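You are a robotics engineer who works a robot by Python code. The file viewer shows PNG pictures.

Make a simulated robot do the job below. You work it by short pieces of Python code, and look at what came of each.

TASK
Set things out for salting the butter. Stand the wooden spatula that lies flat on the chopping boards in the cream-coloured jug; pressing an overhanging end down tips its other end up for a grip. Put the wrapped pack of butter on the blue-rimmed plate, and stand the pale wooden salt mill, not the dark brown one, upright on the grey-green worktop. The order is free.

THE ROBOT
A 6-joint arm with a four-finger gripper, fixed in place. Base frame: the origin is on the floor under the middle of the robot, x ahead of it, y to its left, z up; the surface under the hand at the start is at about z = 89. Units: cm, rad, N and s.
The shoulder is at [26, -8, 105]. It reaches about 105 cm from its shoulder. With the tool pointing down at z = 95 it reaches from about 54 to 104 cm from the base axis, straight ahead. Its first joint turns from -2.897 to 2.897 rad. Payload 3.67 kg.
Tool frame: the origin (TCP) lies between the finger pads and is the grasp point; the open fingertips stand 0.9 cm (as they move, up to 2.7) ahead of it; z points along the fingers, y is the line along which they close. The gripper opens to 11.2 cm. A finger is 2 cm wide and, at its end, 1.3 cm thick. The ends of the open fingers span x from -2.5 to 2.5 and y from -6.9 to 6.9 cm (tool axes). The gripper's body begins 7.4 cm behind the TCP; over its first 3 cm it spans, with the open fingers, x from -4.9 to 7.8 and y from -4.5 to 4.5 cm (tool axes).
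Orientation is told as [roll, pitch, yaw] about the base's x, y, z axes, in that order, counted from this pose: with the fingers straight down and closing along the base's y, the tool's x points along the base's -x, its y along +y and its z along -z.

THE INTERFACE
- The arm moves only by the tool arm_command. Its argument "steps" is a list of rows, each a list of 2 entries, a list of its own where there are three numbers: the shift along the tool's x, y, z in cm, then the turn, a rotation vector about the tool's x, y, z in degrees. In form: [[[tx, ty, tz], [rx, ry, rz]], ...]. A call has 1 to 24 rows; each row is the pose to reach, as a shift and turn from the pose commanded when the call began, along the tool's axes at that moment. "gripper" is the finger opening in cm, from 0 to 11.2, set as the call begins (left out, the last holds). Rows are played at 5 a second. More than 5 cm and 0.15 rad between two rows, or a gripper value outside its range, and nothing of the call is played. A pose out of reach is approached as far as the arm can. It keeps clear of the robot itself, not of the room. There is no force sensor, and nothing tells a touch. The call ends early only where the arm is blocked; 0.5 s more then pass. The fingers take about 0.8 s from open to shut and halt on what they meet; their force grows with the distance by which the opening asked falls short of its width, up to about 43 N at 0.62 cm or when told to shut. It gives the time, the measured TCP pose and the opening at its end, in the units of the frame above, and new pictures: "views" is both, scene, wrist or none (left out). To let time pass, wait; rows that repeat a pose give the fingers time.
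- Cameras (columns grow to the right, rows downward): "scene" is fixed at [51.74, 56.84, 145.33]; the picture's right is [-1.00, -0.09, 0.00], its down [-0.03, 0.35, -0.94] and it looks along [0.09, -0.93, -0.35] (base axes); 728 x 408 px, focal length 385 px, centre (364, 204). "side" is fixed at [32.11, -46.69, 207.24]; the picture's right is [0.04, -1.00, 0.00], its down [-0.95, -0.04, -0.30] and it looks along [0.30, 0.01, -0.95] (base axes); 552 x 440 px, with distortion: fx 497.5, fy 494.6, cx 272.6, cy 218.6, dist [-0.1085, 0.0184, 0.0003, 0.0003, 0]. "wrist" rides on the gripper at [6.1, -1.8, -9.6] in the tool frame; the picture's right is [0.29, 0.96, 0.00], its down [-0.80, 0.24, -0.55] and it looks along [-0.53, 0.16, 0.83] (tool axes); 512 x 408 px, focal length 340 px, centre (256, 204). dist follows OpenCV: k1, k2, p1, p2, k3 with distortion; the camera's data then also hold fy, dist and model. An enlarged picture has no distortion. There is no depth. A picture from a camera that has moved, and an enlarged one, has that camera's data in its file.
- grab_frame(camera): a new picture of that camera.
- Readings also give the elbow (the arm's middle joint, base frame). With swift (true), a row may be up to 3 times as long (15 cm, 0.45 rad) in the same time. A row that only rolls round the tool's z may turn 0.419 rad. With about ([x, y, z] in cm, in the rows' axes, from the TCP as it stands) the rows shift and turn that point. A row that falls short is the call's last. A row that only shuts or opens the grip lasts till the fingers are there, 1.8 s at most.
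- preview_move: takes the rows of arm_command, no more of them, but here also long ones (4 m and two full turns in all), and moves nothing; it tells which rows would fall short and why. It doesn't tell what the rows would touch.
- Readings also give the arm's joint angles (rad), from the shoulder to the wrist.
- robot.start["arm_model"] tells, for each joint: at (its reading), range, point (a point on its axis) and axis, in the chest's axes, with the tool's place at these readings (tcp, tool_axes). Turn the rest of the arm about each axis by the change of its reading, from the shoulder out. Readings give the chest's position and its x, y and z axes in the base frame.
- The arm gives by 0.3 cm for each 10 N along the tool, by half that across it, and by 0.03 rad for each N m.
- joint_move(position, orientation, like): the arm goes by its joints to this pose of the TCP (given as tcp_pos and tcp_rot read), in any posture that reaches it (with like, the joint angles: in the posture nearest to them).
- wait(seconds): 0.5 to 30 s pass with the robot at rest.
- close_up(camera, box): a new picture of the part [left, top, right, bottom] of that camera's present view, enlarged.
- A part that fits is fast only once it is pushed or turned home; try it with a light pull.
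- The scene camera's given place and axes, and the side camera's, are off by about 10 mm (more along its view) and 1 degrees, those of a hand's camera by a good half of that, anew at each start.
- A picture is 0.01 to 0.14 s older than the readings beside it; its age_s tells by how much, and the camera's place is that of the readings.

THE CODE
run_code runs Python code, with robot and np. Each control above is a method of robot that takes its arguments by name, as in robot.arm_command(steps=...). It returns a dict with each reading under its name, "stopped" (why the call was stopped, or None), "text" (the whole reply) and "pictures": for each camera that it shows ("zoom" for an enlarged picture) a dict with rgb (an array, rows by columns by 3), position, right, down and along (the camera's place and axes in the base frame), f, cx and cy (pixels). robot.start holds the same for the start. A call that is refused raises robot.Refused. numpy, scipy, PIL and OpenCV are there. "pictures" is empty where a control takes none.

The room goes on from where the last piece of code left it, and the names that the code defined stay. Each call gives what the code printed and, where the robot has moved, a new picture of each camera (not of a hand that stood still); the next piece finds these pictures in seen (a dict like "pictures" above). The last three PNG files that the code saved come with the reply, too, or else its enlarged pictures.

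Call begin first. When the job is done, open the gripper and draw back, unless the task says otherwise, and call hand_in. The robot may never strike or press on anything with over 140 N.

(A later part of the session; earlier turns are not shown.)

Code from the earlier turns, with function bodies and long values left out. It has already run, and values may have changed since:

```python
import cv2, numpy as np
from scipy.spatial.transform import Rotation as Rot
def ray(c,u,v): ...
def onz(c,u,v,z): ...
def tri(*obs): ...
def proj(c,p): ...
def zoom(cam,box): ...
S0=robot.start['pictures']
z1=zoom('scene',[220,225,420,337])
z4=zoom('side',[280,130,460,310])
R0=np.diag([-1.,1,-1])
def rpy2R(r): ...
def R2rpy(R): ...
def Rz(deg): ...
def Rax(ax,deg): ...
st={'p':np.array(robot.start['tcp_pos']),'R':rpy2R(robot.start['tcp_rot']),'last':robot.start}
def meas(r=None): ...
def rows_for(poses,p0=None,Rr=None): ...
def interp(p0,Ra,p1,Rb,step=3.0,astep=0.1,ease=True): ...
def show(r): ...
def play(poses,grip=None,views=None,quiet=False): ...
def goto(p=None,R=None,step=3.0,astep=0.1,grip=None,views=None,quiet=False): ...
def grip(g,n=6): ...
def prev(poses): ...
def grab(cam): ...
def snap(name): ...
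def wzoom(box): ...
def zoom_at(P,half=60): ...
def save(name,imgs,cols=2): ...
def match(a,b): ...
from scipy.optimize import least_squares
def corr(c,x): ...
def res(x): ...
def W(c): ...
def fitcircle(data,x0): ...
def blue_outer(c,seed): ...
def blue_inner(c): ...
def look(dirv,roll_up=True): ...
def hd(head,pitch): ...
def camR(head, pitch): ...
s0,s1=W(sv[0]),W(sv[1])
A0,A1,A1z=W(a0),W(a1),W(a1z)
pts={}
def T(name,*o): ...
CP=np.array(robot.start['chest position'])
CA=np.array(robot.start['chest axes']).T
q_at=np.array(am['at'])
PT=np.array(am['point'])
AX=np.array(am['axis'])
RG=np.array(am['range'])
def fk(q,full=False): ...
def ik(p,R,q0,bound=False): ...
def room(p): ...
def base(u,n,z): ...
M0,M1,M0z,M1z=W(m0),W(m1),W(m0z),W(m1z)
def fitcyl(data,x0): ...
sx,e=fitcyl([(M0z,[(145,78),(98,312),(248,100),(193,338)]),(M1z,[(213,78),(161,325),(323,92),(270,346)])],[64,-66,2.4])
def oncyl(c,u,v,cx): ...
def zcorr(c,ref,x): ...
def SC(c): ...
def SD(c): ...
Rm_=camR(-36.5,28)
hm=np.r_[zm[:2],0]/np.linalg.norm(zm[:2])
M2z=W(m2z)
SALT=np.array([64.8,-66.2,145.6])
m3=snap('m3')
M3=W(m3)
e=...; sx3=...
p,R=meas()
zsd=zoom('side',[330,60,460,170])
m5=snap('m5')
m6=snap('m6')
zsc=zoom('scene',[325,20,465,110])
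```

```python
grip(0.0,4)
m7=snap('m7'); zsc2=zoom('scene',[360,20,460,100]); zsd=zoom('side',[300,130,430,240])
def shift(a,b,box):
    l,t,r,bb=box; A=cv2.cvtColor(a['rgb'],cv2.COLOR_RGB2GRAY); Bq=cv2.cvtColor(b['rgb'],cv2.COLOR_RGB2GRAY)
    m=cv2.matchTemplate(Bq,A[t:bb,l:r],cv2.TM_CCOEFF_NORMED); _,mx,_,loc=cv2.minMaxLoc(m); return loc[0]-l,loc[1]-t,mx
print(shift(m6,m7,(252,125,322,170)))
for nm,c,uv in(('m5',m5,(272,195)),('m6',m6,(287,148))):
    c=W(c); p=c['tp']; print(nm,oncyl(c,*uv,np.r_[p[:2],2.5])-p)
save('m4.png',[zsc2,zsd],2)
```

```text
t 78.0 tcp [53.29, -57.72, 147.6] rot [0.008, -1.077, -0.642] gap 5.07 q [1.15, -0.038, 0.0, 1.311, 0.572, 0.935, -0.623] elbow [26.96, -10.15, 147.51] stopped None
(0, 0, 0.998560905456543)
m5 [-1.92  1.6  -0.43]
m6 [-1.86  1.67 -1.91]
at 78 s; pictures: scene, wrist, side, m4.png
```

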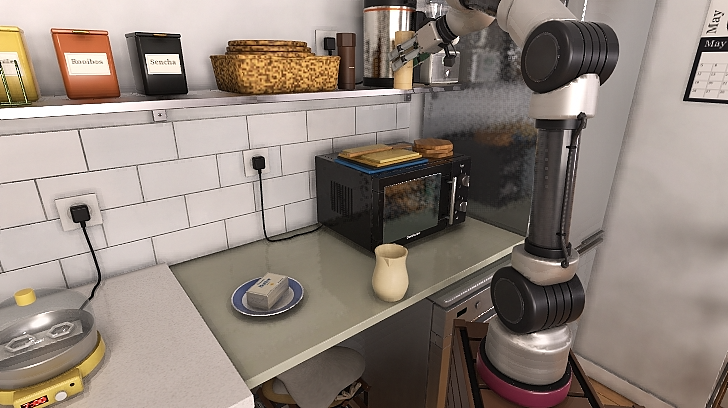

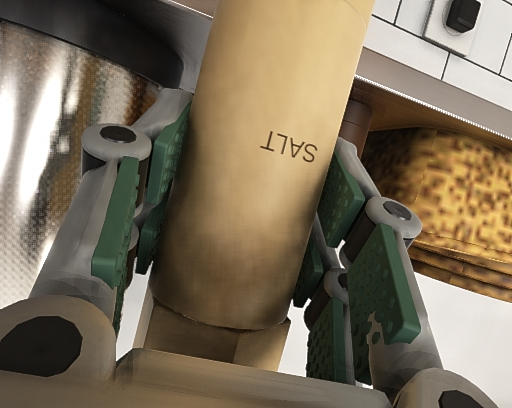

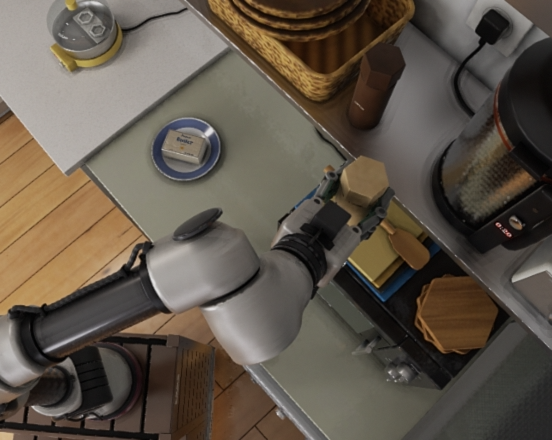

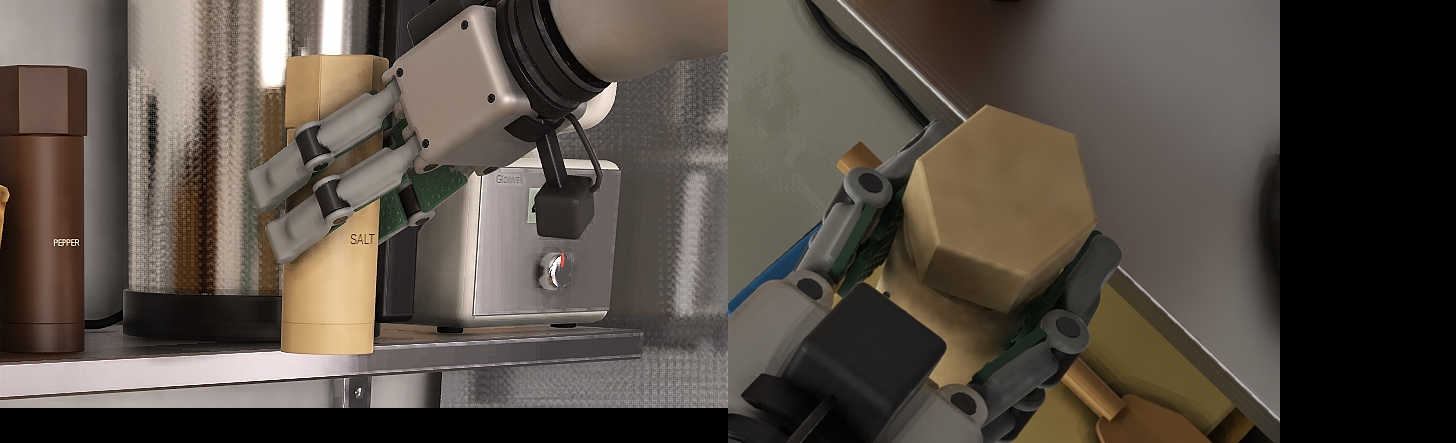

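```python
def radial(p,pitch,q0):
    h=least_squares(lambda h:0,[0]).x
    dx,dy=p[0]-26.07,p[1]+8.0; r=np.hypot(dx,dy)
    head=np.degrees(np.arctan2(dy,dx)+np.arcsin(6.88/r))
    R=camR(head,pitch)
    q0=np.array(q0,float); 
    def f(x):
        q=np.array([x[0],x[1],0,x[2],0,x[3],0]); pp,RR=fk(q); return np.r_[pp-p,20*(RR[2,2]+np.sin(np.radians(pitch)))]
    s=least_squares(f,q0[[0,1,3,5]]); q=np.array([s.x[0],s.x[1],0,s.x[2],0,s.x[3],0])
    return head,q,fk(q)[1]
for P in[base(25,76,147),base(27,77,135),base(28,78,125),base(29,78,115),base(30,79,105),base(31,90,100),base(31,90,97.4)]:
    h,q,R=radial(P,28,[0.4,0,0,1.7,0,0.3,0]); p_,R_,js=fk(q,True)
    print(P,round(h,1),q,R2rpy(R),'wrist',room(js[5]),'elbow',room(js[3]))
```

```text
[ 72.34 -34.18 147.  ] -22.1 [ 0.38 -0.2   0.    1.58  0.    0.67  0.  ] [-0.   -1.08 -0.38] wrist [ 17.36  56.57 158.11] elbow [ 10.53  20.31 147.3 ]
[ 74.44 -33.42 135.  ] -20.5 [ 0.36 -0.2   0.    1.91  0.    0.35  0.  ] [-0.   -1.08 -0.36] wrist [ 18.83  57.79 146.11] elbow [ 10.39  20.3  147.3 ]
[ 75.85 -33.38 125.  ] -19.9 [ 0.35 -0.13  0.    2.11  0.    0.08  0.  ] [-0.   -1.08 -0.35] wrist [ 19.65  58.86 136.11] elbow [ 11.55  23.06 147.51]
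[ 76.54 -32.66 115.  ] -19.0 [ 0.33 -0.01  0.    2.28  0.   -0.21  0.  ] [-0.   -1.08 -0.33] wrist [ 20.33  59.   126.11] elbow [ 13.63  27.69 147.38]
[ 77.96 -32.62 105.  ] -18.5 [ 0.32  0.2   0.    2.37  0.   -0.51  0.  ] [-0.   -1.08 -0.32] wrist [ 21.17  60.08 116.11] elbow [ 17.44  35.76 145.64]
[ 86.62 -39.47 100.  ] -21.7 [ 0.38  0.49  0.    2.08  0.   -0.51  0.  ] [-0.   -1.08 -0.38] wrist [ 23.23  70.62 111.11] elbow [ 20.81  46.05 140.57]
[ 86.62 -39.47  97.4 ] -21.7 [ 0.38  0.54  0.    2.09  0.   -0.57  0.  ] [-0.   -1.08 -0.38] wrist [ 23.23  70.62 108.51] elbow [ 21.48  47.72 139.33]
at 78 s; pictures: none, as the robot has not moved
```

```python
P=base(25,76,147); h,q,R=radial(P,28,[0.4,0,0,1.7,0,0.3,0]); goto(P,R,step=3)
P=base(28,78,133); h,q,R=radial(P,28,[0.4,0,0,1.7,0,0.3,0]); goto(P,R,step=3)
m8=snap('m8'); print(shift(m7,m8,(252,125,322,170)))
def jmove(P,R,q):
    r=robot.joint_move(position=[float(a) for a in P],orientation=[float(a) for a in R2rpy(R)],like=[float(a) for a in q])
    st['last']=r; show(r); st['p'],st['R']=np.array(P,float),R
    pm,Rm2=meas()
    if r['stopped'] or np.linalg.norm(pm-P)>1.5: st['p'],st['R']=pm,Rm2; raise RuntimeError(r['text'])
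P=base(30,81,112); h,q,R=radial(P,28,[0.4,0,0,2.2,0,-0.3,0]); print(q); jmove(P,R,q)
m8=snap('m8'); print(shift(m7,m8,(252,125,322,170)))
```

```text
t 81.4 tcp [72.24, -34.12, 147.19] rot [0.005, -1.082, -0.392] gap 5.07 q [0.379, -0.206, 0.0, 1.587, -0.012, 0.679, 0.016] elbow [21.61, -6.11, 147.08] stopped None
t 83.9 tcp [75.49, -33.36, 133.14] rot [0.004, -1.08, -0.356] gap 5.07 q [0.346, -0.178, 0.0, 1.937, -0.01, 0.302, 0.014] elbow [22.4, -6.97, 147.25] stopped None
(0, 0, 0.981454610824585)
[ 0.34  0.11  0.    2.24  0.   -0.29  0.  ]
t 85.2 tcp [79.42, -34.04, 112.03] rot [0.006, -1.081, -0.345] gap 5.07 q [0.335, 0.101, 0.0, 2.241, 0.019, -0.283, -0.012] elbow [33.96, -10.41, 147.03] stopped None
(0, 0, 0.9647413492202759)
at 85 s; pictures: scene, wrist, side
```

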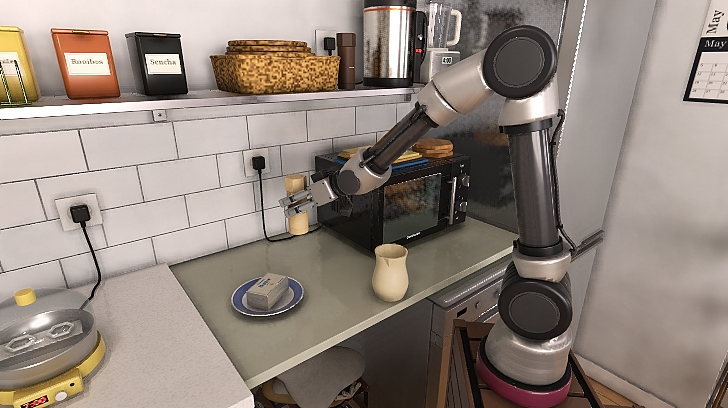

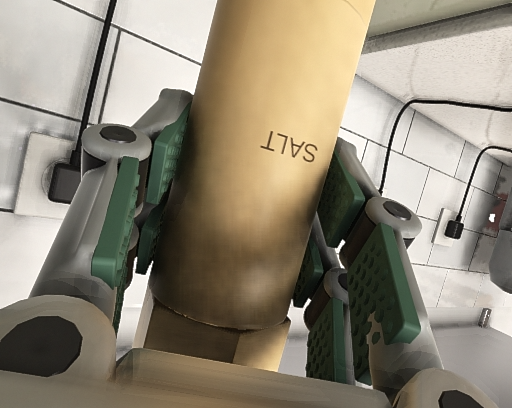

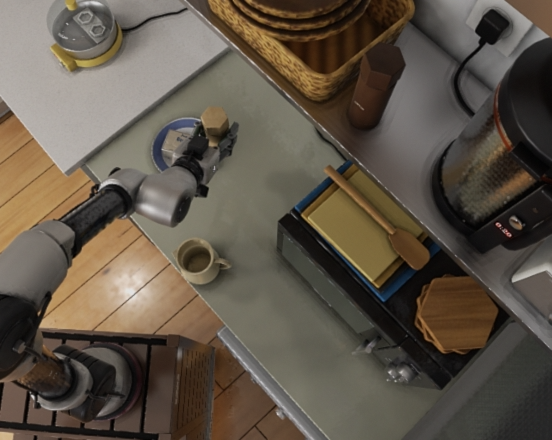

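```python
c=SC(S0['scene']); print([room(onz(c,u,v,89.4)) for u,v in[(268,240),(290,238),(318,229),(230,249),(170,266)]])
P=base(32,92,102); h,q,Rp=radial(P,28,q); goto(P,Rp,step=2.5)
goto(base(32,92,98.0),Rp,step=1.0)
za=zoom('scene',[230,205,350,295]); ca=snap('x')
c=SC(za); p,_=meas()
print(proj(c,np.r_[p[:2],89.15]), proj(c,np.r_[p[:2]+2.5*(c['position'][:2]-p[:2])/np.linalg.norm(c['position'][:2]-p[:2]),89.15]))
save('m4.png',[za],1)
```

```text
[array([ 25.8, 109.9,  89.4]), array([ 19.22, 106.47,  89.4 ]), array([  7.52, 106.68,  89.4 ]), array([ 38.43, 111.65,  89.4 ]), array([ 56.54, 112.26,  89.4 ])]
t 87.3 tcp [88.61, -40.08, 101.99] rot [0.001, -1.078, -0.372] gap 5.07 q [0.375, 0.478, 0.0, 2.011, -0.005, -0.424, 0.003] elbow [47.64, -16.67, 140.85] stopped None
t 88.9 tcp [88.89, -40.14, 97.88] rot [-0.001, -1.078, -0.372] gap 5.07 q [0.375, 0.553, 0.0, 2.026, -0.005, -0.517, 0.002] elbow [49.97, -17.56, 139.1] stopped None
[302.76 277.3 ] [304.41 295.83]
at 89 s; pictures: scene, wrist, side, m4.png
```

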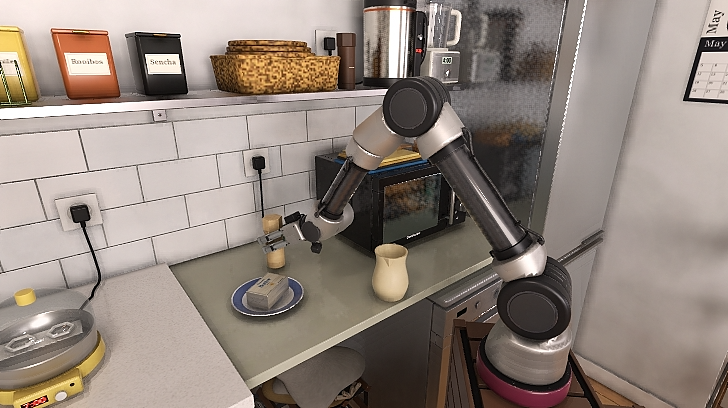

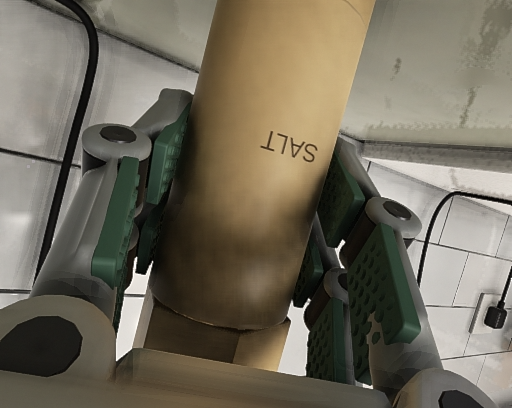

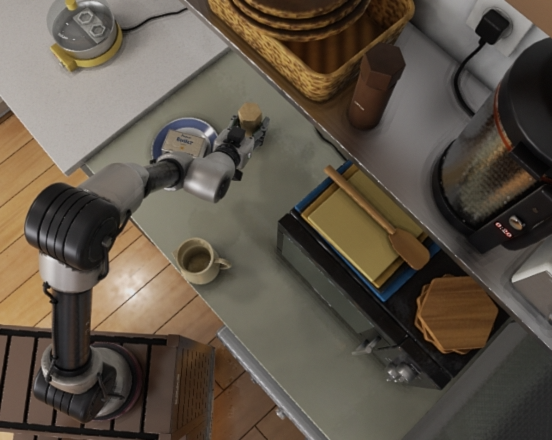

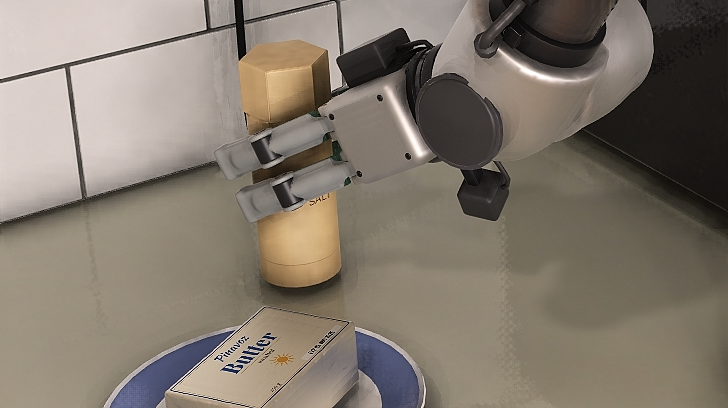

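```python
zz=[za]
for z in(97.6,97.3,97.05):
    goto(base(32,92,z),Rp,step=0.3)
    zb=zoom('scene',[230,205,350,295]); cb=snap('x'); zz.append(zb)
    print(z,'mill',shift(za,zb,(255,245,345,285)),'hand',shift(za,zb,(340,90,420,170)),'ingrip',shift(ca,cb,(252,125,322,170)))
save('m4.png',[z['rgb'][180:330,220:400] for z in zz],4)
```

```text
t 89.6 tcp [88.75, -40.15, 97.44] rot [-0.001, -1.078, -0.372] gap 5.07 q [0.375, 0.56, 0.0, 2.026, -0.005, -0.524, 0.003] elbow [49.99, -17.54, 138.64] stopped None
97.6 mill (0, 5, 0.9782637357711792) hand (0, 5, 0.9811095595359802) ingrip (0, 0, 0.9985886812210083)
t 90.3 tcp [88.87, -40.22, 97.23] rot [-0.001, -1.078, -0.372] gap 5.07 q [0.377, 0.565, 0.0, 2.026, -0.005, -0.529, 0.003] elbow [50.17, -17.61, 138.72] stopped None
97.3 mill (1, 8, 0.9469067454338074) hand (1, 9, 0.9925652146339417) ingrip (0, 0, 0.9980342388153076)
t 90.9 tcp [88.71, -40.24, 97.21] rot [0.002, -1.078, -0.376] gap 5.07 q [0.377, 0.567, 0.0, 2.028, -0.007, -0.534, 0.005] elbow [50.4, -17.64, 138.55] stopped None
97.05 mill (1, 5, 0.9211212396621704) hand (1, 10, 0.9830314517021179) ingrip (0, 0, 0.9976319074630737)
at 91 s; pictures: scene, wrist, side, m4.png
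```

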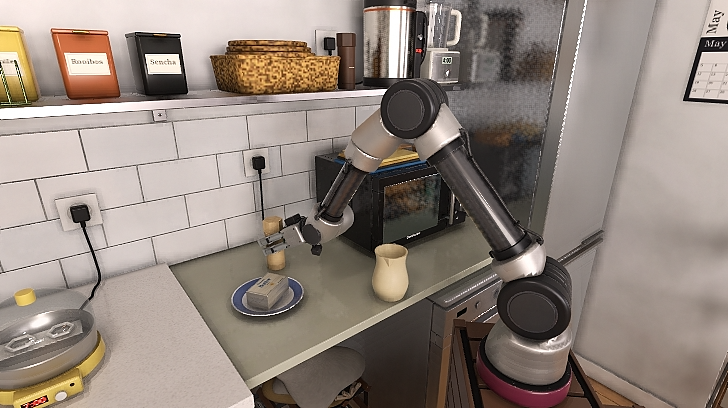

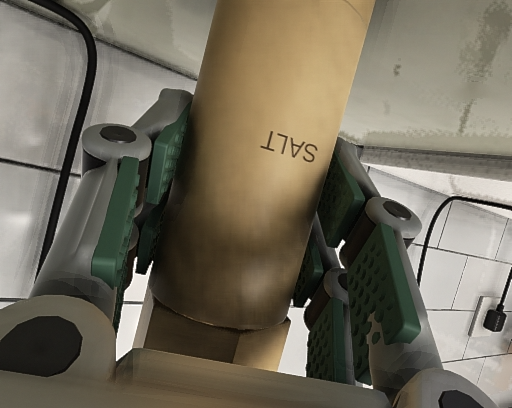

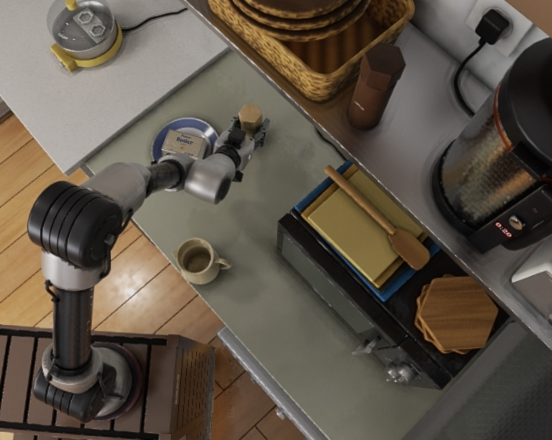

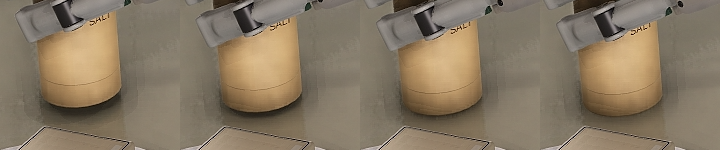

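```python
grip(6.0,5); grip(9.0,5)
P=st['p']-Rp[:,2]*8+np.array([0,0,2.])
print(ik(P,Rp,st['last']['joint angles']))
goto(P,Rp,step=1.5)
zb=zoom('scene',[215,200,375,320])
save('m4.png',[zb],1)
```

```text
t 92.5 tcp [88.71, -40.16, 97.1] rot [0.003, -1.077, -0.379] gap 6.02 q [0.377, 0.569, 0.0, 2.028, -0.01, -0.534, 0.009] elbow [50.48, -17.65, 138.42] stopped None
t 94.1 tcp [88.7, -40.16, 97.09] rot [-0.009, -1.077, -0.365] gap 9.05 q [0.377, 0.569, 0.0, 2.028, 0.0, -0.538, -0.005] elbow [50.37, -17.44, 138.48] stopped None
(array([ 0.38,  0.35,  0.  ,  2.22, -0.  , -0.51,  0.  ]), np.float64(9.109948731511249e-14))
t 96.3 tcp [82.25, -37.66, 102.81] rot [-0.009, -1.077, -0.365] gap 9.05 q [0.375, 0.349, 0.0, 2.217, 0.0, -0.504, -0.007] elbow [42.91, -14.78, 143.45] stopped None
at 96 s; pictures: scene, wrist, side, m4.png
```

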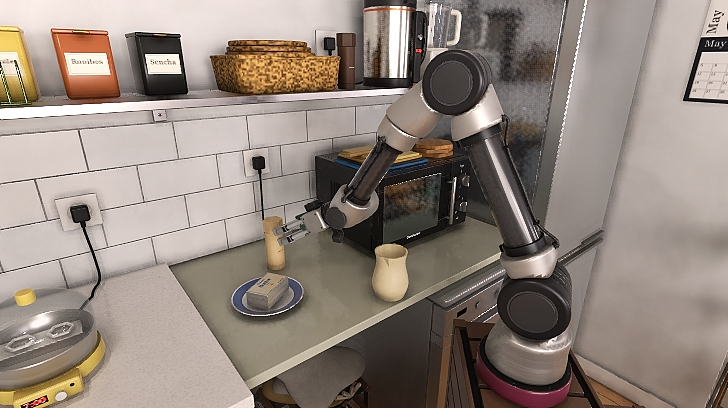

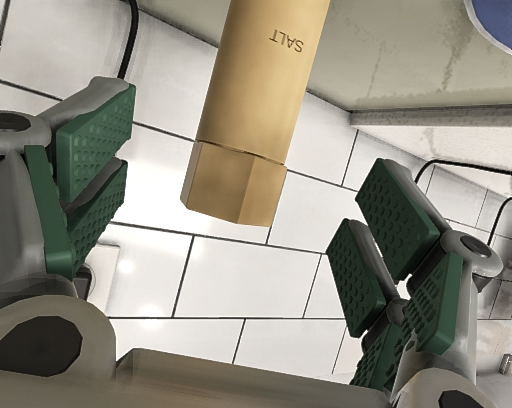

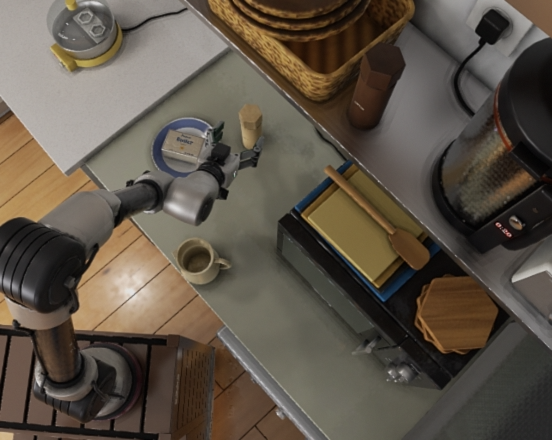

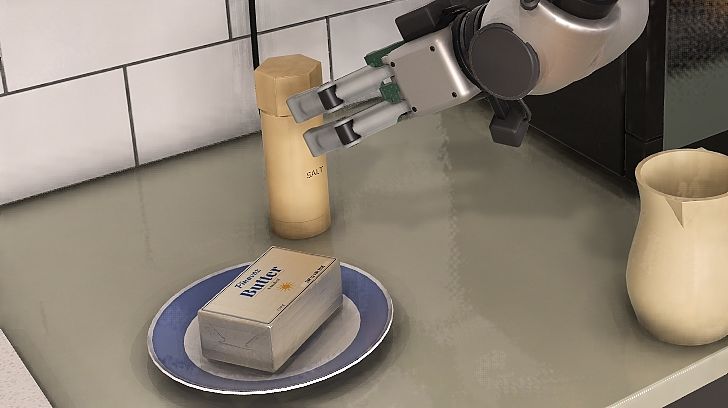

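```python
P=base(29,80,114); h,q,R=radial(P,28,q); goto(P,R,step=2.5)
P2=np.array([62,-28,118.]); h,q2,R2=radial(P2,89.9,[0.3,0,0,1.9,0,1.2,0]); print(q2,R2rpy(R2))
for s in np.linspace(0,1,6): print(room(fk(q*(1-s)+q2*s)[0]))
jmove(P2,R2,q2)
goto((53,-24,112),Rz(-85)@R0,grip=11.2)
j0=zoom_at(np.array([54.6,-30,99]),100)
goto((58,-24,113),Rz(-150)@R0)
j1=zoom_at(np.array([54.6,-30,99]),100)
save('a.png',[j0[1],j1[1]])
```

```text
t 98.2 tcp [78.04, -34.12, 113.94] rot [-0.007, -1.077, -0.342] gap 9.05 q [0.342, 0.045, 0.0, 2.243, 0.038, -0.227, -0.038] elbow [31.68, -10.06, 147.07] stopped None
[ 0.34 -0.02  0.    1.85  0.    1.31  0.  ] [-0.   -0.   -0.34]
[ 29.  80. 114.]
[ 28.45  78.58 112.83]
[ 27.45  76.13 112.54]
[ 26.05  72.81 113.25]
[ 24.33  68.78 115.05]
[ 22.37  64.25 118.  ]
t 100.7 tcp [61.96, -28.08, 118.02] rot [0.004, -0.005, -0.339] gap 9.05 q [0.34, -0.026, 0.0, 1.852, 0.002, 1.309, 0.0] elbow [28.99, -8.88, 147.66] stopped None
t 104.3 tcp [53.07, -23.98, 112.09] rot [0.0, 0.002, -1.484] gap 11.17 q [0.312, -0.225, 0.0, 2.206, 0.0, 1.161, 1.171] elbow [20.59, -6.58, 147.24] stopped None
t 107.8 tcp [58.01, -23.9, 112.95] rot [-0.002, -0.002, -2.616] gap 11.17 q [0.269, -0.126, 0.0, 2.089, 0.0, 1.18, 2.346] elbow [24.67, -7.91, 147.78] stopped None
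at 108 s; pictures: scene, wrist, side, a.png
```

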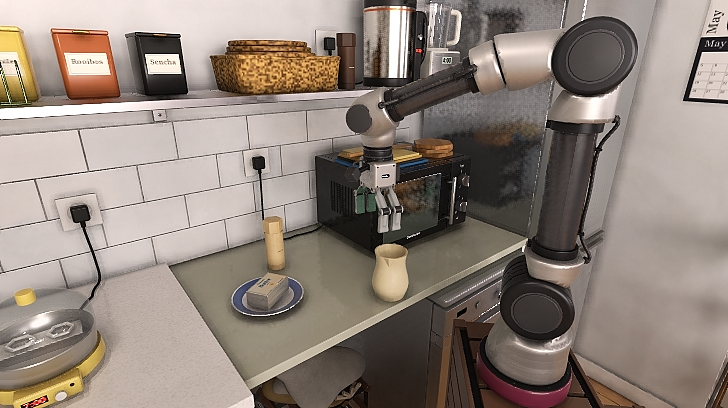

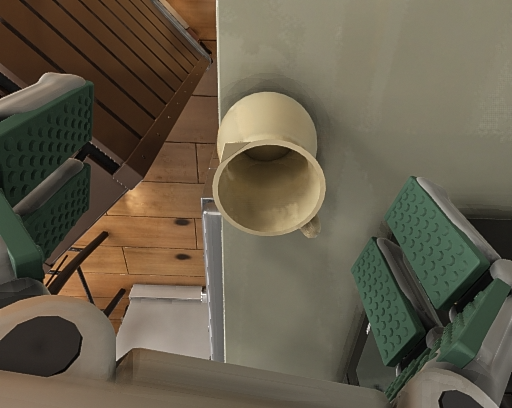

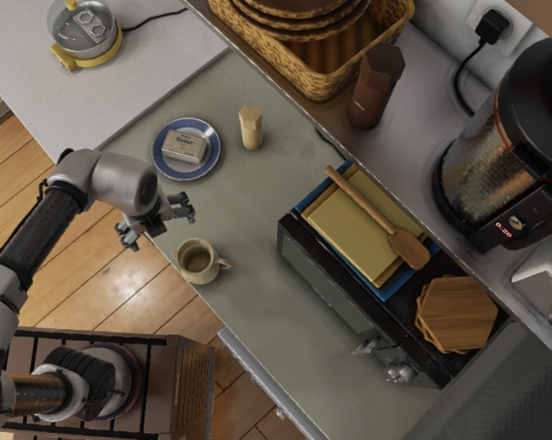

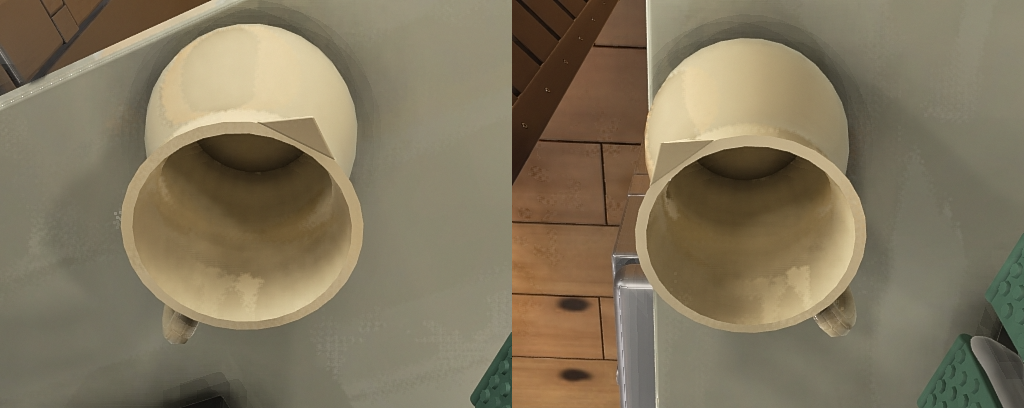

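```python
J0,J1=W(j0[1]),W(j1[1])
T('spout',(J0,314,118),(J1,149,144))
print('outer',fitcircle([(J0,[(121,225),(363,228),(243,330),(230,122),(145,160),(160,303),(335,295)]),(J1,[(124,228),(354,228),(240,333),(240,136),(320,160),(160,303),(325,300)]),(SC(z1),[(564,96),(684,96),(624,68),(640,124)])],[54.6,-30,101,4]))
print('inner',fitcircle([(J0,[(133,225),(351,228),(243,321),(230,134)]),(J1,[(134,228),(343,228),(240,324),(240,147)])],[54.6,-30,101,4]))
# jug profile from scene zoom
c=SC(z1)
for v,l,r_ in[(96,564,684),(135,569,676),(170,560,682),(205,553,686),(240,563,679)]:
    d=np.linalg.norm(np.array([54.6,-30,96])-c['position']); o,dd=ray(c,(l+r_)/2,v); t=((np.array([54.6,-30])-o[:2])@dd[:2])/(dd[:2]@dd[:2]); P=o+t*dd
    print(P,(r_-l)/2*((P-o)@c['along'])/c['f'])
c=SD(z4)
bl=[room(onz(c,u,v,119.9)) for u,v in[(338,241),(319,258),(365,250),(331,292),(418,299),(378,339),(419,318),(397,342),(409,332),(175,87),(161,101)]]
for b in bl: print(b)
```

```text
spout [ 54.79 -24.73 102.08] [0.02 0.02]
outer (array([ 54.33, -29.83, 101.45,   4.19]), np.float64(0.06187398834276635))
inner (array([ 54.34, -29.66, 101.7 ,   3.72]), np.float64(0.02571411685575239))
[ 54.29 -30.01 101.27] 4.195661118855714
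[ 54.33 -30.01  98.19] 3.7816498511419696
[ 54.37 -30.01  95.37] 4.3541518419816105
[ 54.41 -30.01  92.5 ] 4.793838056909457
[ 54.23 -30.01  89.58] 4.222141757774049
[-11.1   89.92 119.9 ]
[-11.02  87.87 119.9 ]
[-13.    90.88 119.9 ]
[-13.44  86.57 119.9 ]
[-18.32  90.92 119.9 ]
[-18.29  86.45 119.9 ]
[-19.33  89.87 119.9 ]
[-19.41  87.3  119.9 ]
[-19.52  88.52 119.9 ]
[  6.44  89.97 119.9 ]
[  6.36  88.31 119.9 ]
at 108 s; pictures: none, as the robot has not moved
```

```python
JUG=np.array([54.33,-29.85,101.5])
HD=-134.3
FE=PT[4]+AX[4]*((PT[5]-PT[4])@AX[4])
def links(q):
    p,R,js=fk(q,True)
    Rm=np.eye(3); t=np.zeros(3)
    for i in(0,1,3):
        Ri=Rot.from_rotvec(AX[i]/np.linalg.norm(AX[i])*(q[i]-q_at[i])).as_matrix(); t=t+Rm@(PT[i]-Ri@PT[i]); Rm=Rm@Ri
    fe=CP+CA@(Rm@FE+t)
    return dict(wrist=room(js[5]),fore_end=room(fe),fore_mid=room(js[4]),elbow=room(js[3]))
def check(wps,q=None,n=3):
    q=np.array(st['last']['joint angles']) if q is None else q; p0,Ra=st['p'],st['R']
    for P,R in wps:
        for pp,RR in interp(p0,Ra,np.array(P,float),R,2,0.08,False):
            q,e=ik(pp,RR,q)
            if e>0.01 or np.any(q<RG[:,0]-1e-6) or np.any(q>RG[:,1]+1e-6): print('  !!',room(pp),q,e)
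        print(room(np.array(P)),q,{k:v.round(1).tolist() for k,v in links(q).items()}); p0,Ra=np.array(P,float),R
    return q
Rg=camR(HD,10)
wps=[(base(18,70,122),camR(HD,60)),(base(14,76,123),Rg),(base(13,89,122),Rg),(base(4.8,89,121.6),Rg),(base(4.8,89,121.2),camR(HD,0))]
check(wps)
prev(wps)
```

```text
[ 18.  70. 122.] [ 0.26  0.16  0.    1.69 -0.45  1.56  2.15] {'wrist': [29.8, 70.2, 142.5], 'fore_end': [34.9, 66.5, 139.6], 'fore_mid': [23.2, 44.9, 146.7], 'elbow': [17.2, 33.7, 146.2]}
[ 14.  76. 123.] [ 0.25  0.44  0.    1.78 -1.1   1.86  2.33] {'wrist': [37.3, 76.3, 127.1], 'fore_end': [38.2, 71.6, 122.2], 'fore_mid': [28.4, 53.7, 137.6], 'elbow': [22.5, 43.2, 141.7]}
[ 13.  89. 122.] [ 0.37  0.72  0.    1.33 -1.22  1.84  2.13] {'wrist': [36.3, 89.3, 126.1], 'fore_end': [37.4, 85.7, 120.4], 'fore_mid': [28.7, 64.7, 132.1], 'elbow': [23.9, 53.1, 134.1]}
[  4.8  89.  121.6] [ 0.49  0.66  0.    1.45 -1.27  1.72  2.16] {'wrist': [28.1, 89.3, 125.7], 'fore_end': [29.1, 85.5, 120.1], 'fore_mid': [23.3, 64.4, 133.2], 'elbow': [19.9, 52.5, 136.0]}
[  4.8  89.  121.2] [ 0.5   0.7   0.    1.51 -1.4   1.79  2.23] {'wrist': [28.4, 89.3, 121.2], 'fore_end': [28.5, 85.1, 115.7], 'fore_mid': [23.2, 65.3, 130.9], 'elbow': [20.0, 53.6, 134.9]}
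every row is in reach
at 108 s; pictures: scene, wrist, side
```

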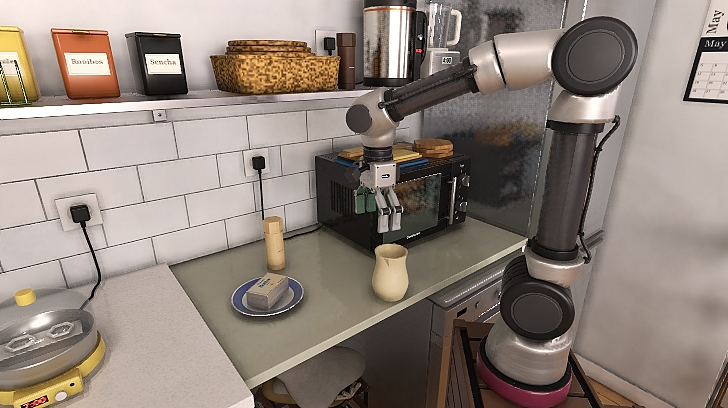

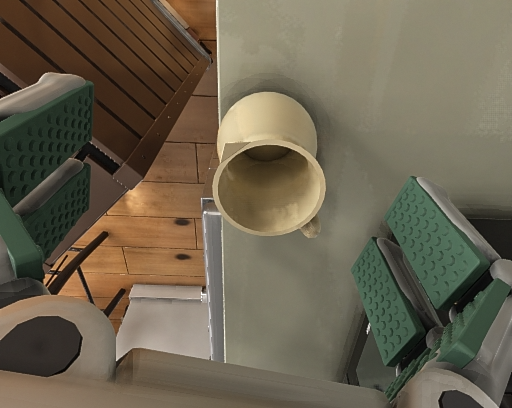

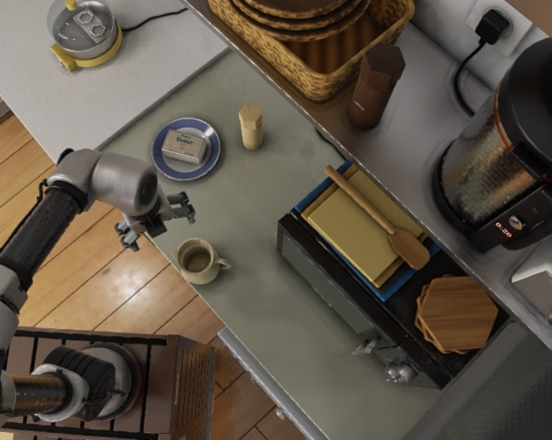

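```python
goto(base(18,70,122),camR(HD,60),grip=4.0)
goto(base(14,76,123),Rg)
g0=snap('g0')
zs0=zoom('scene',[200,80,440,260])
goto(base(13,89,122),Rg,step=2)
g1=snap('g1'); zs1=zoom('scene',[200,80,440,260])
save('a.png',[zs0,zs1]); save('b.png',[g0,g1])
```

```text
t 110.1 tcp [63.15, -35.29, 121.99] rot [-0.004, -0.523, -2.342] gap 3.97 q [0.264, 0.155, 0.0, 1.695, -0.45, 1.566, 2.143] elbow [35.9, -10.65, 146.25] stopped None
t 113.0 tcp [64.73, -42.19, 123.14] rot [0.0, -1.394, -2.346] gap 3.97 q [0.255, 0.429, 0.0, 1.785, -1.1, 1.861, 2.334] elbow [46.52, -13.41, 141.87] stopped None
t 115.5 tcp [73.43, -51.97, 122.09] rot [-0.003, -1.395, -2.343] gap 3.97 q [0.37, 0.716, 0.0, 1.326, -1.216, 1.84, 2.129] elbow [54.9, -19.06, 134.54] stopped None
at 115 s; pictures: scene, wrist, side, a.png, b.png
```

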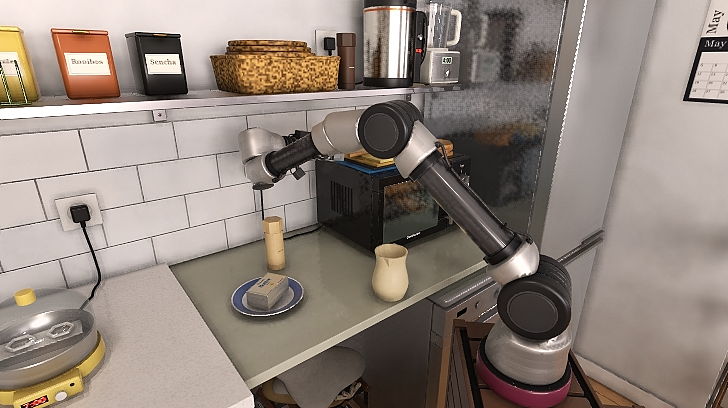

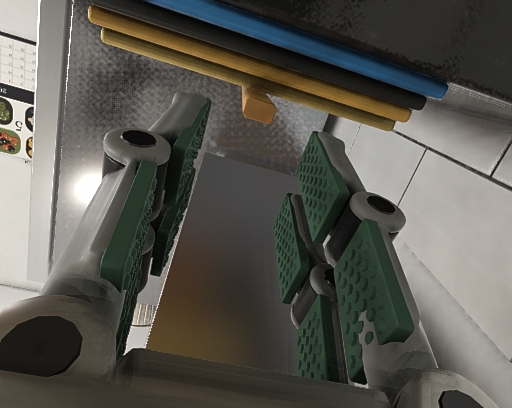

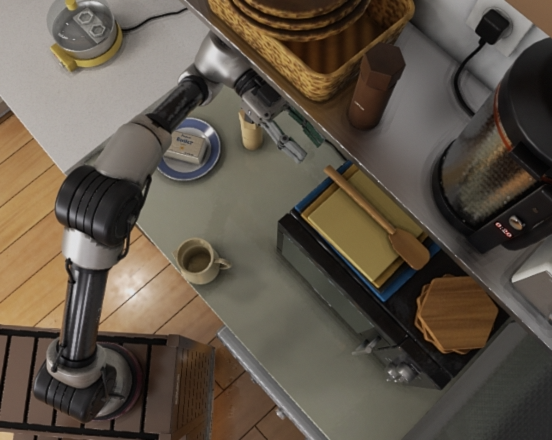

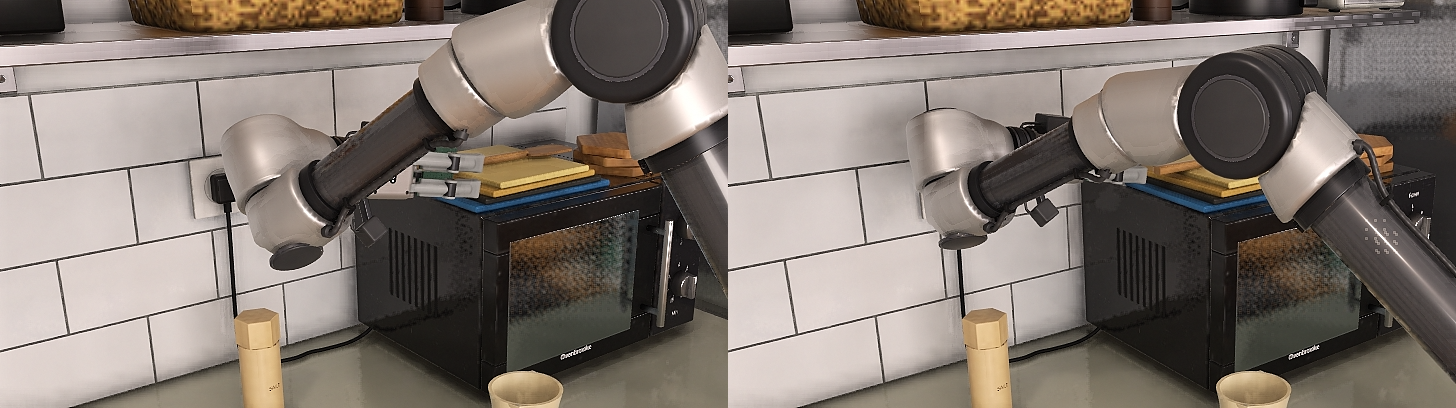

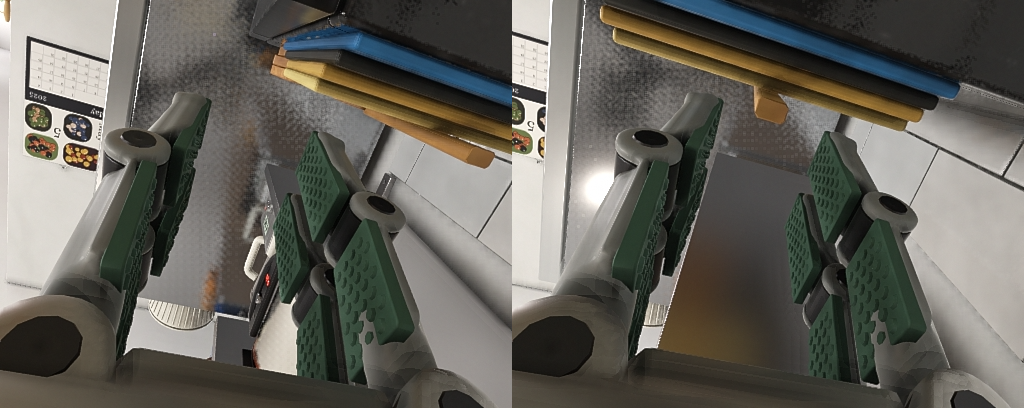

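```python
g1z=wzoom([190,50,330,162])
G0,G1=W(g0),W(g1)
T('hend2',(G0,480,158),(G1,260,110)); print(room(pts['hend2']))
T('hend3',(G0,480,158),(G1,260,110),(A1z,331,318),(s1,324,309),(s0,311,301)); print(room(pts['hend3']))
p,R=meas(); print('in tool',R.T@(pts['hend2']-p), 'meas room',room(p))
goto(base(8,89,121.9),Rg,step=1.2)
g2=snap('g2'); zsd=zoom('side',[270,115,390,215])
save('a.png',[g1z,zsd])
```

```text
hend2 [ 68.9  -56.76 119.85] [0.04 0.04]
[  6.25  89.05 119.85]
hend3 [ 68.94 -56.59 119.81] [0.03 0.1  0.03 0.07 0.04]
[  6.41  88.96 119.81]
in tool [1.05 0.12 6.88] meas room [ 12.85  89.04 122.09]
t 117.0 tcp [69.98, -55.45, 121.9] rot [-0.002, -1.392, -2.346] gap 3.97 q [0.44, 0.672, 0.0, 1.415, -1.246, 1.766, 2.15] elbow [52.47, -20.58, 135.48] stopped None
at 117 s; pictures: scene, wrist, side, a.png
```

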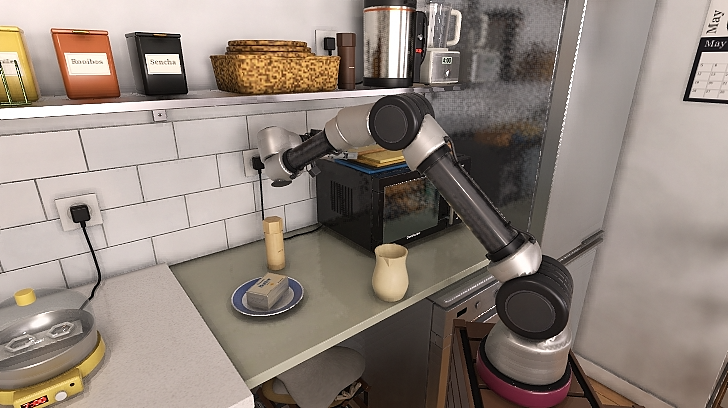

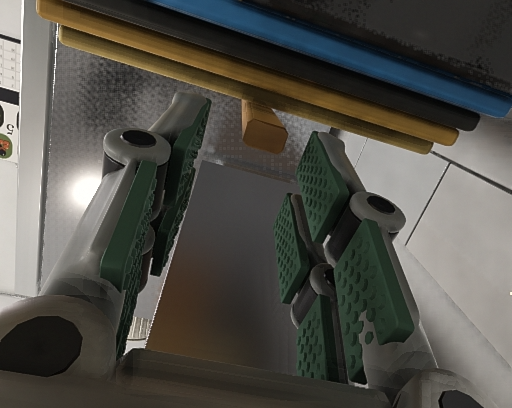

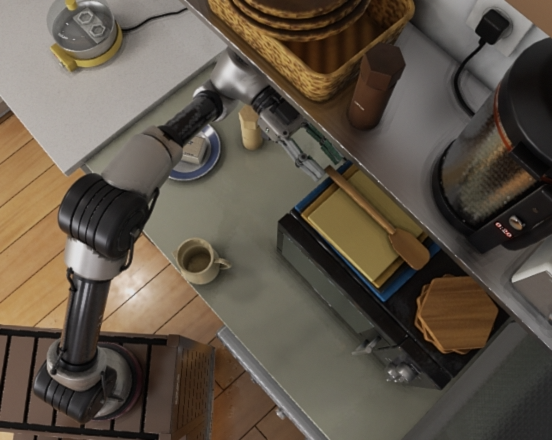

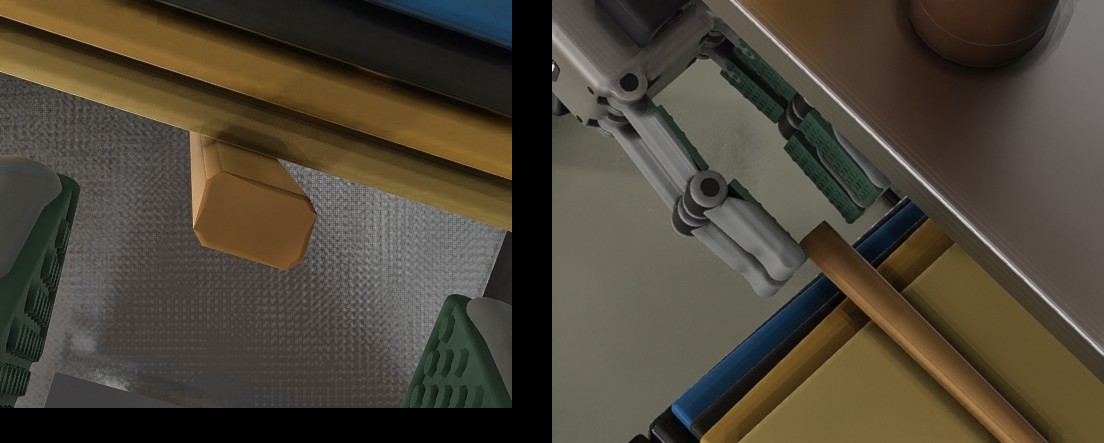

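```python
GP=base(4.8,89.0,121.55)
goto(GP,Rg,step=0.8,grip=3.0)
g3=snap('g3'); zsd=zoom('side',[290,135,390,215])
grip(0.0,14)
g4=snap('g4'); zsd2=zoom('side',[290,135,390,215])
save('a.png',[g3,zsd,g4,zsd2])
```

```text
t 118.7 tcp [67.97, -57.72, 121.64] rot [-0.008, -1.393, -2.337] gap 2.98 q [0.487, 0.654, 0.0, 1.454, -1.267, 1.721, 2.157] elbow [51.62, -21.47, 135.91] stopped None
t 122.0 tcp [67.96, -57.76, 121.61] rot [-0.018, -1.391, -2.327] gap 1.52 q [0.487, 0.654, 0.0, 1.454, -1.267, 1.721, 2.155] elbow [51.62, -21.47, 135.91] stopped None
at 122 s; pictures: scene, wrist, side, a.png
```

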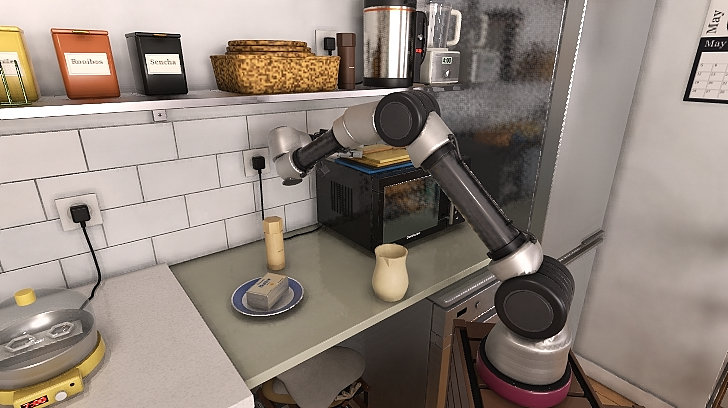

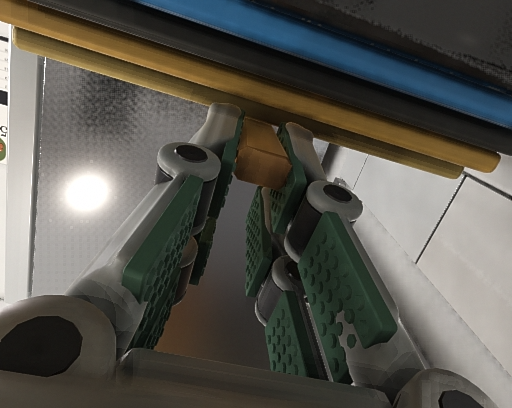

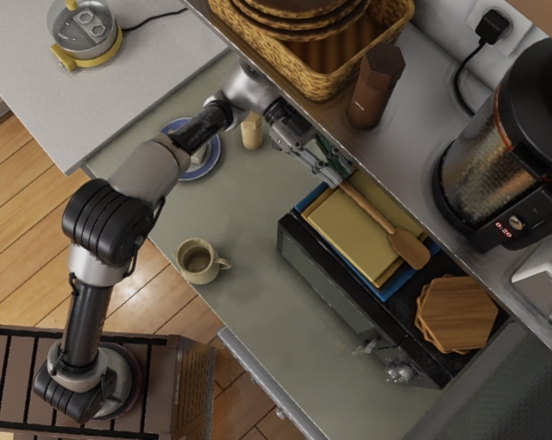

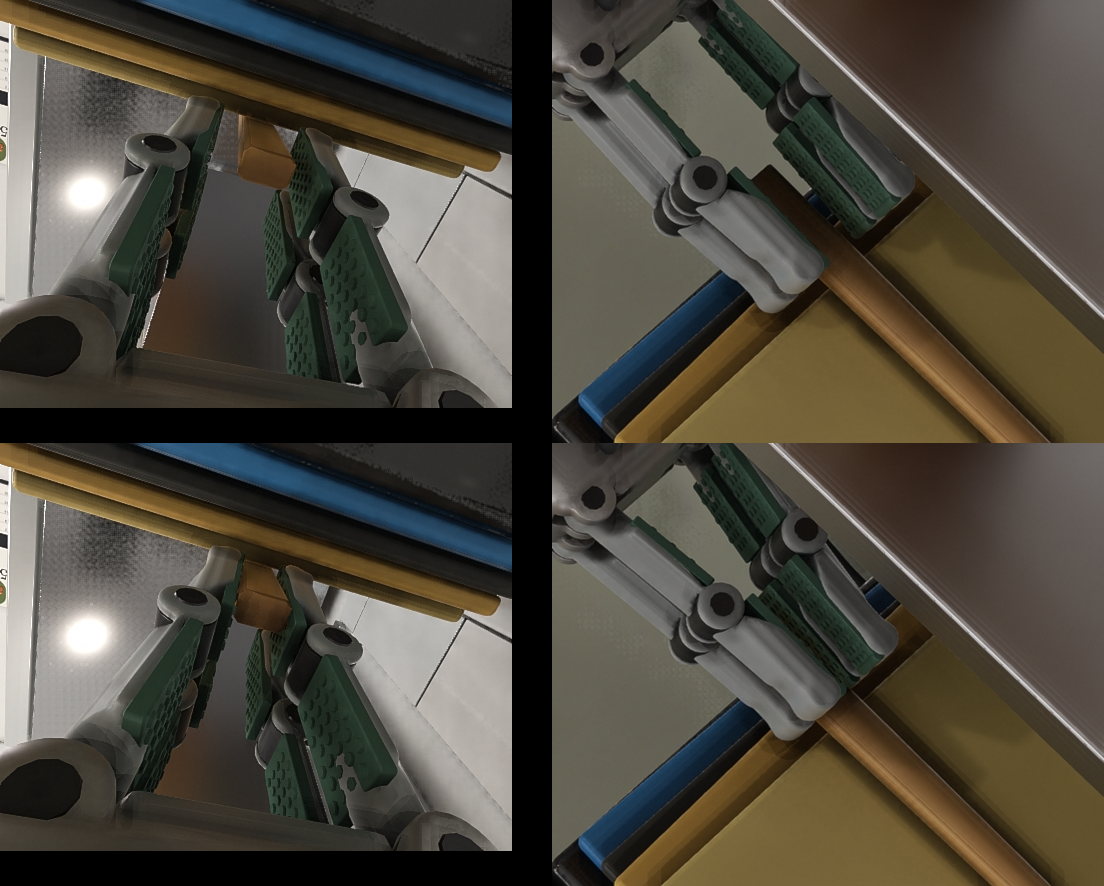

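```python
PIV=base(1.8,89,119.15)
ax=Rg[:,1]
sgn=1 if (Rax(ax,5)@Rg)[2,2]>Rg[2,2] else -1
poses=[]
for a in np.linspace(1,8,8):
    Rr=Rax(ax,sgn*a); poses.append((PIV+Rr@(GP-PIV),Rr@Rg))
print(room(poses[-1][0]),R2rpy(poses[-1][1]))
play(poses)
g5=snap('g5'); zsd=zoom('side',[290,135,460,290]); zsc=zoom('scene',[320,115,480,205])
print(shift(g4,g5,(240,145,285,185)))
save('a.png',[zsd,zsc])
```

```text
[  5.1   89.   121.11] [-0.   -1.54 -2.34]
t 123.8 tcp [68.11, -57.68, 121.25] rot [-0.005, -1.532, -2.338] gap 1.52 q [0.489, 0.686, 0.0, 1.501, -1.372, 1.778, 2.215] elbow [52.35, -22.15, 135.3] stopped None
(0, 0, 0.9718087315559387)
at 124 s; pictures: scene, wrist, side, a.png
```

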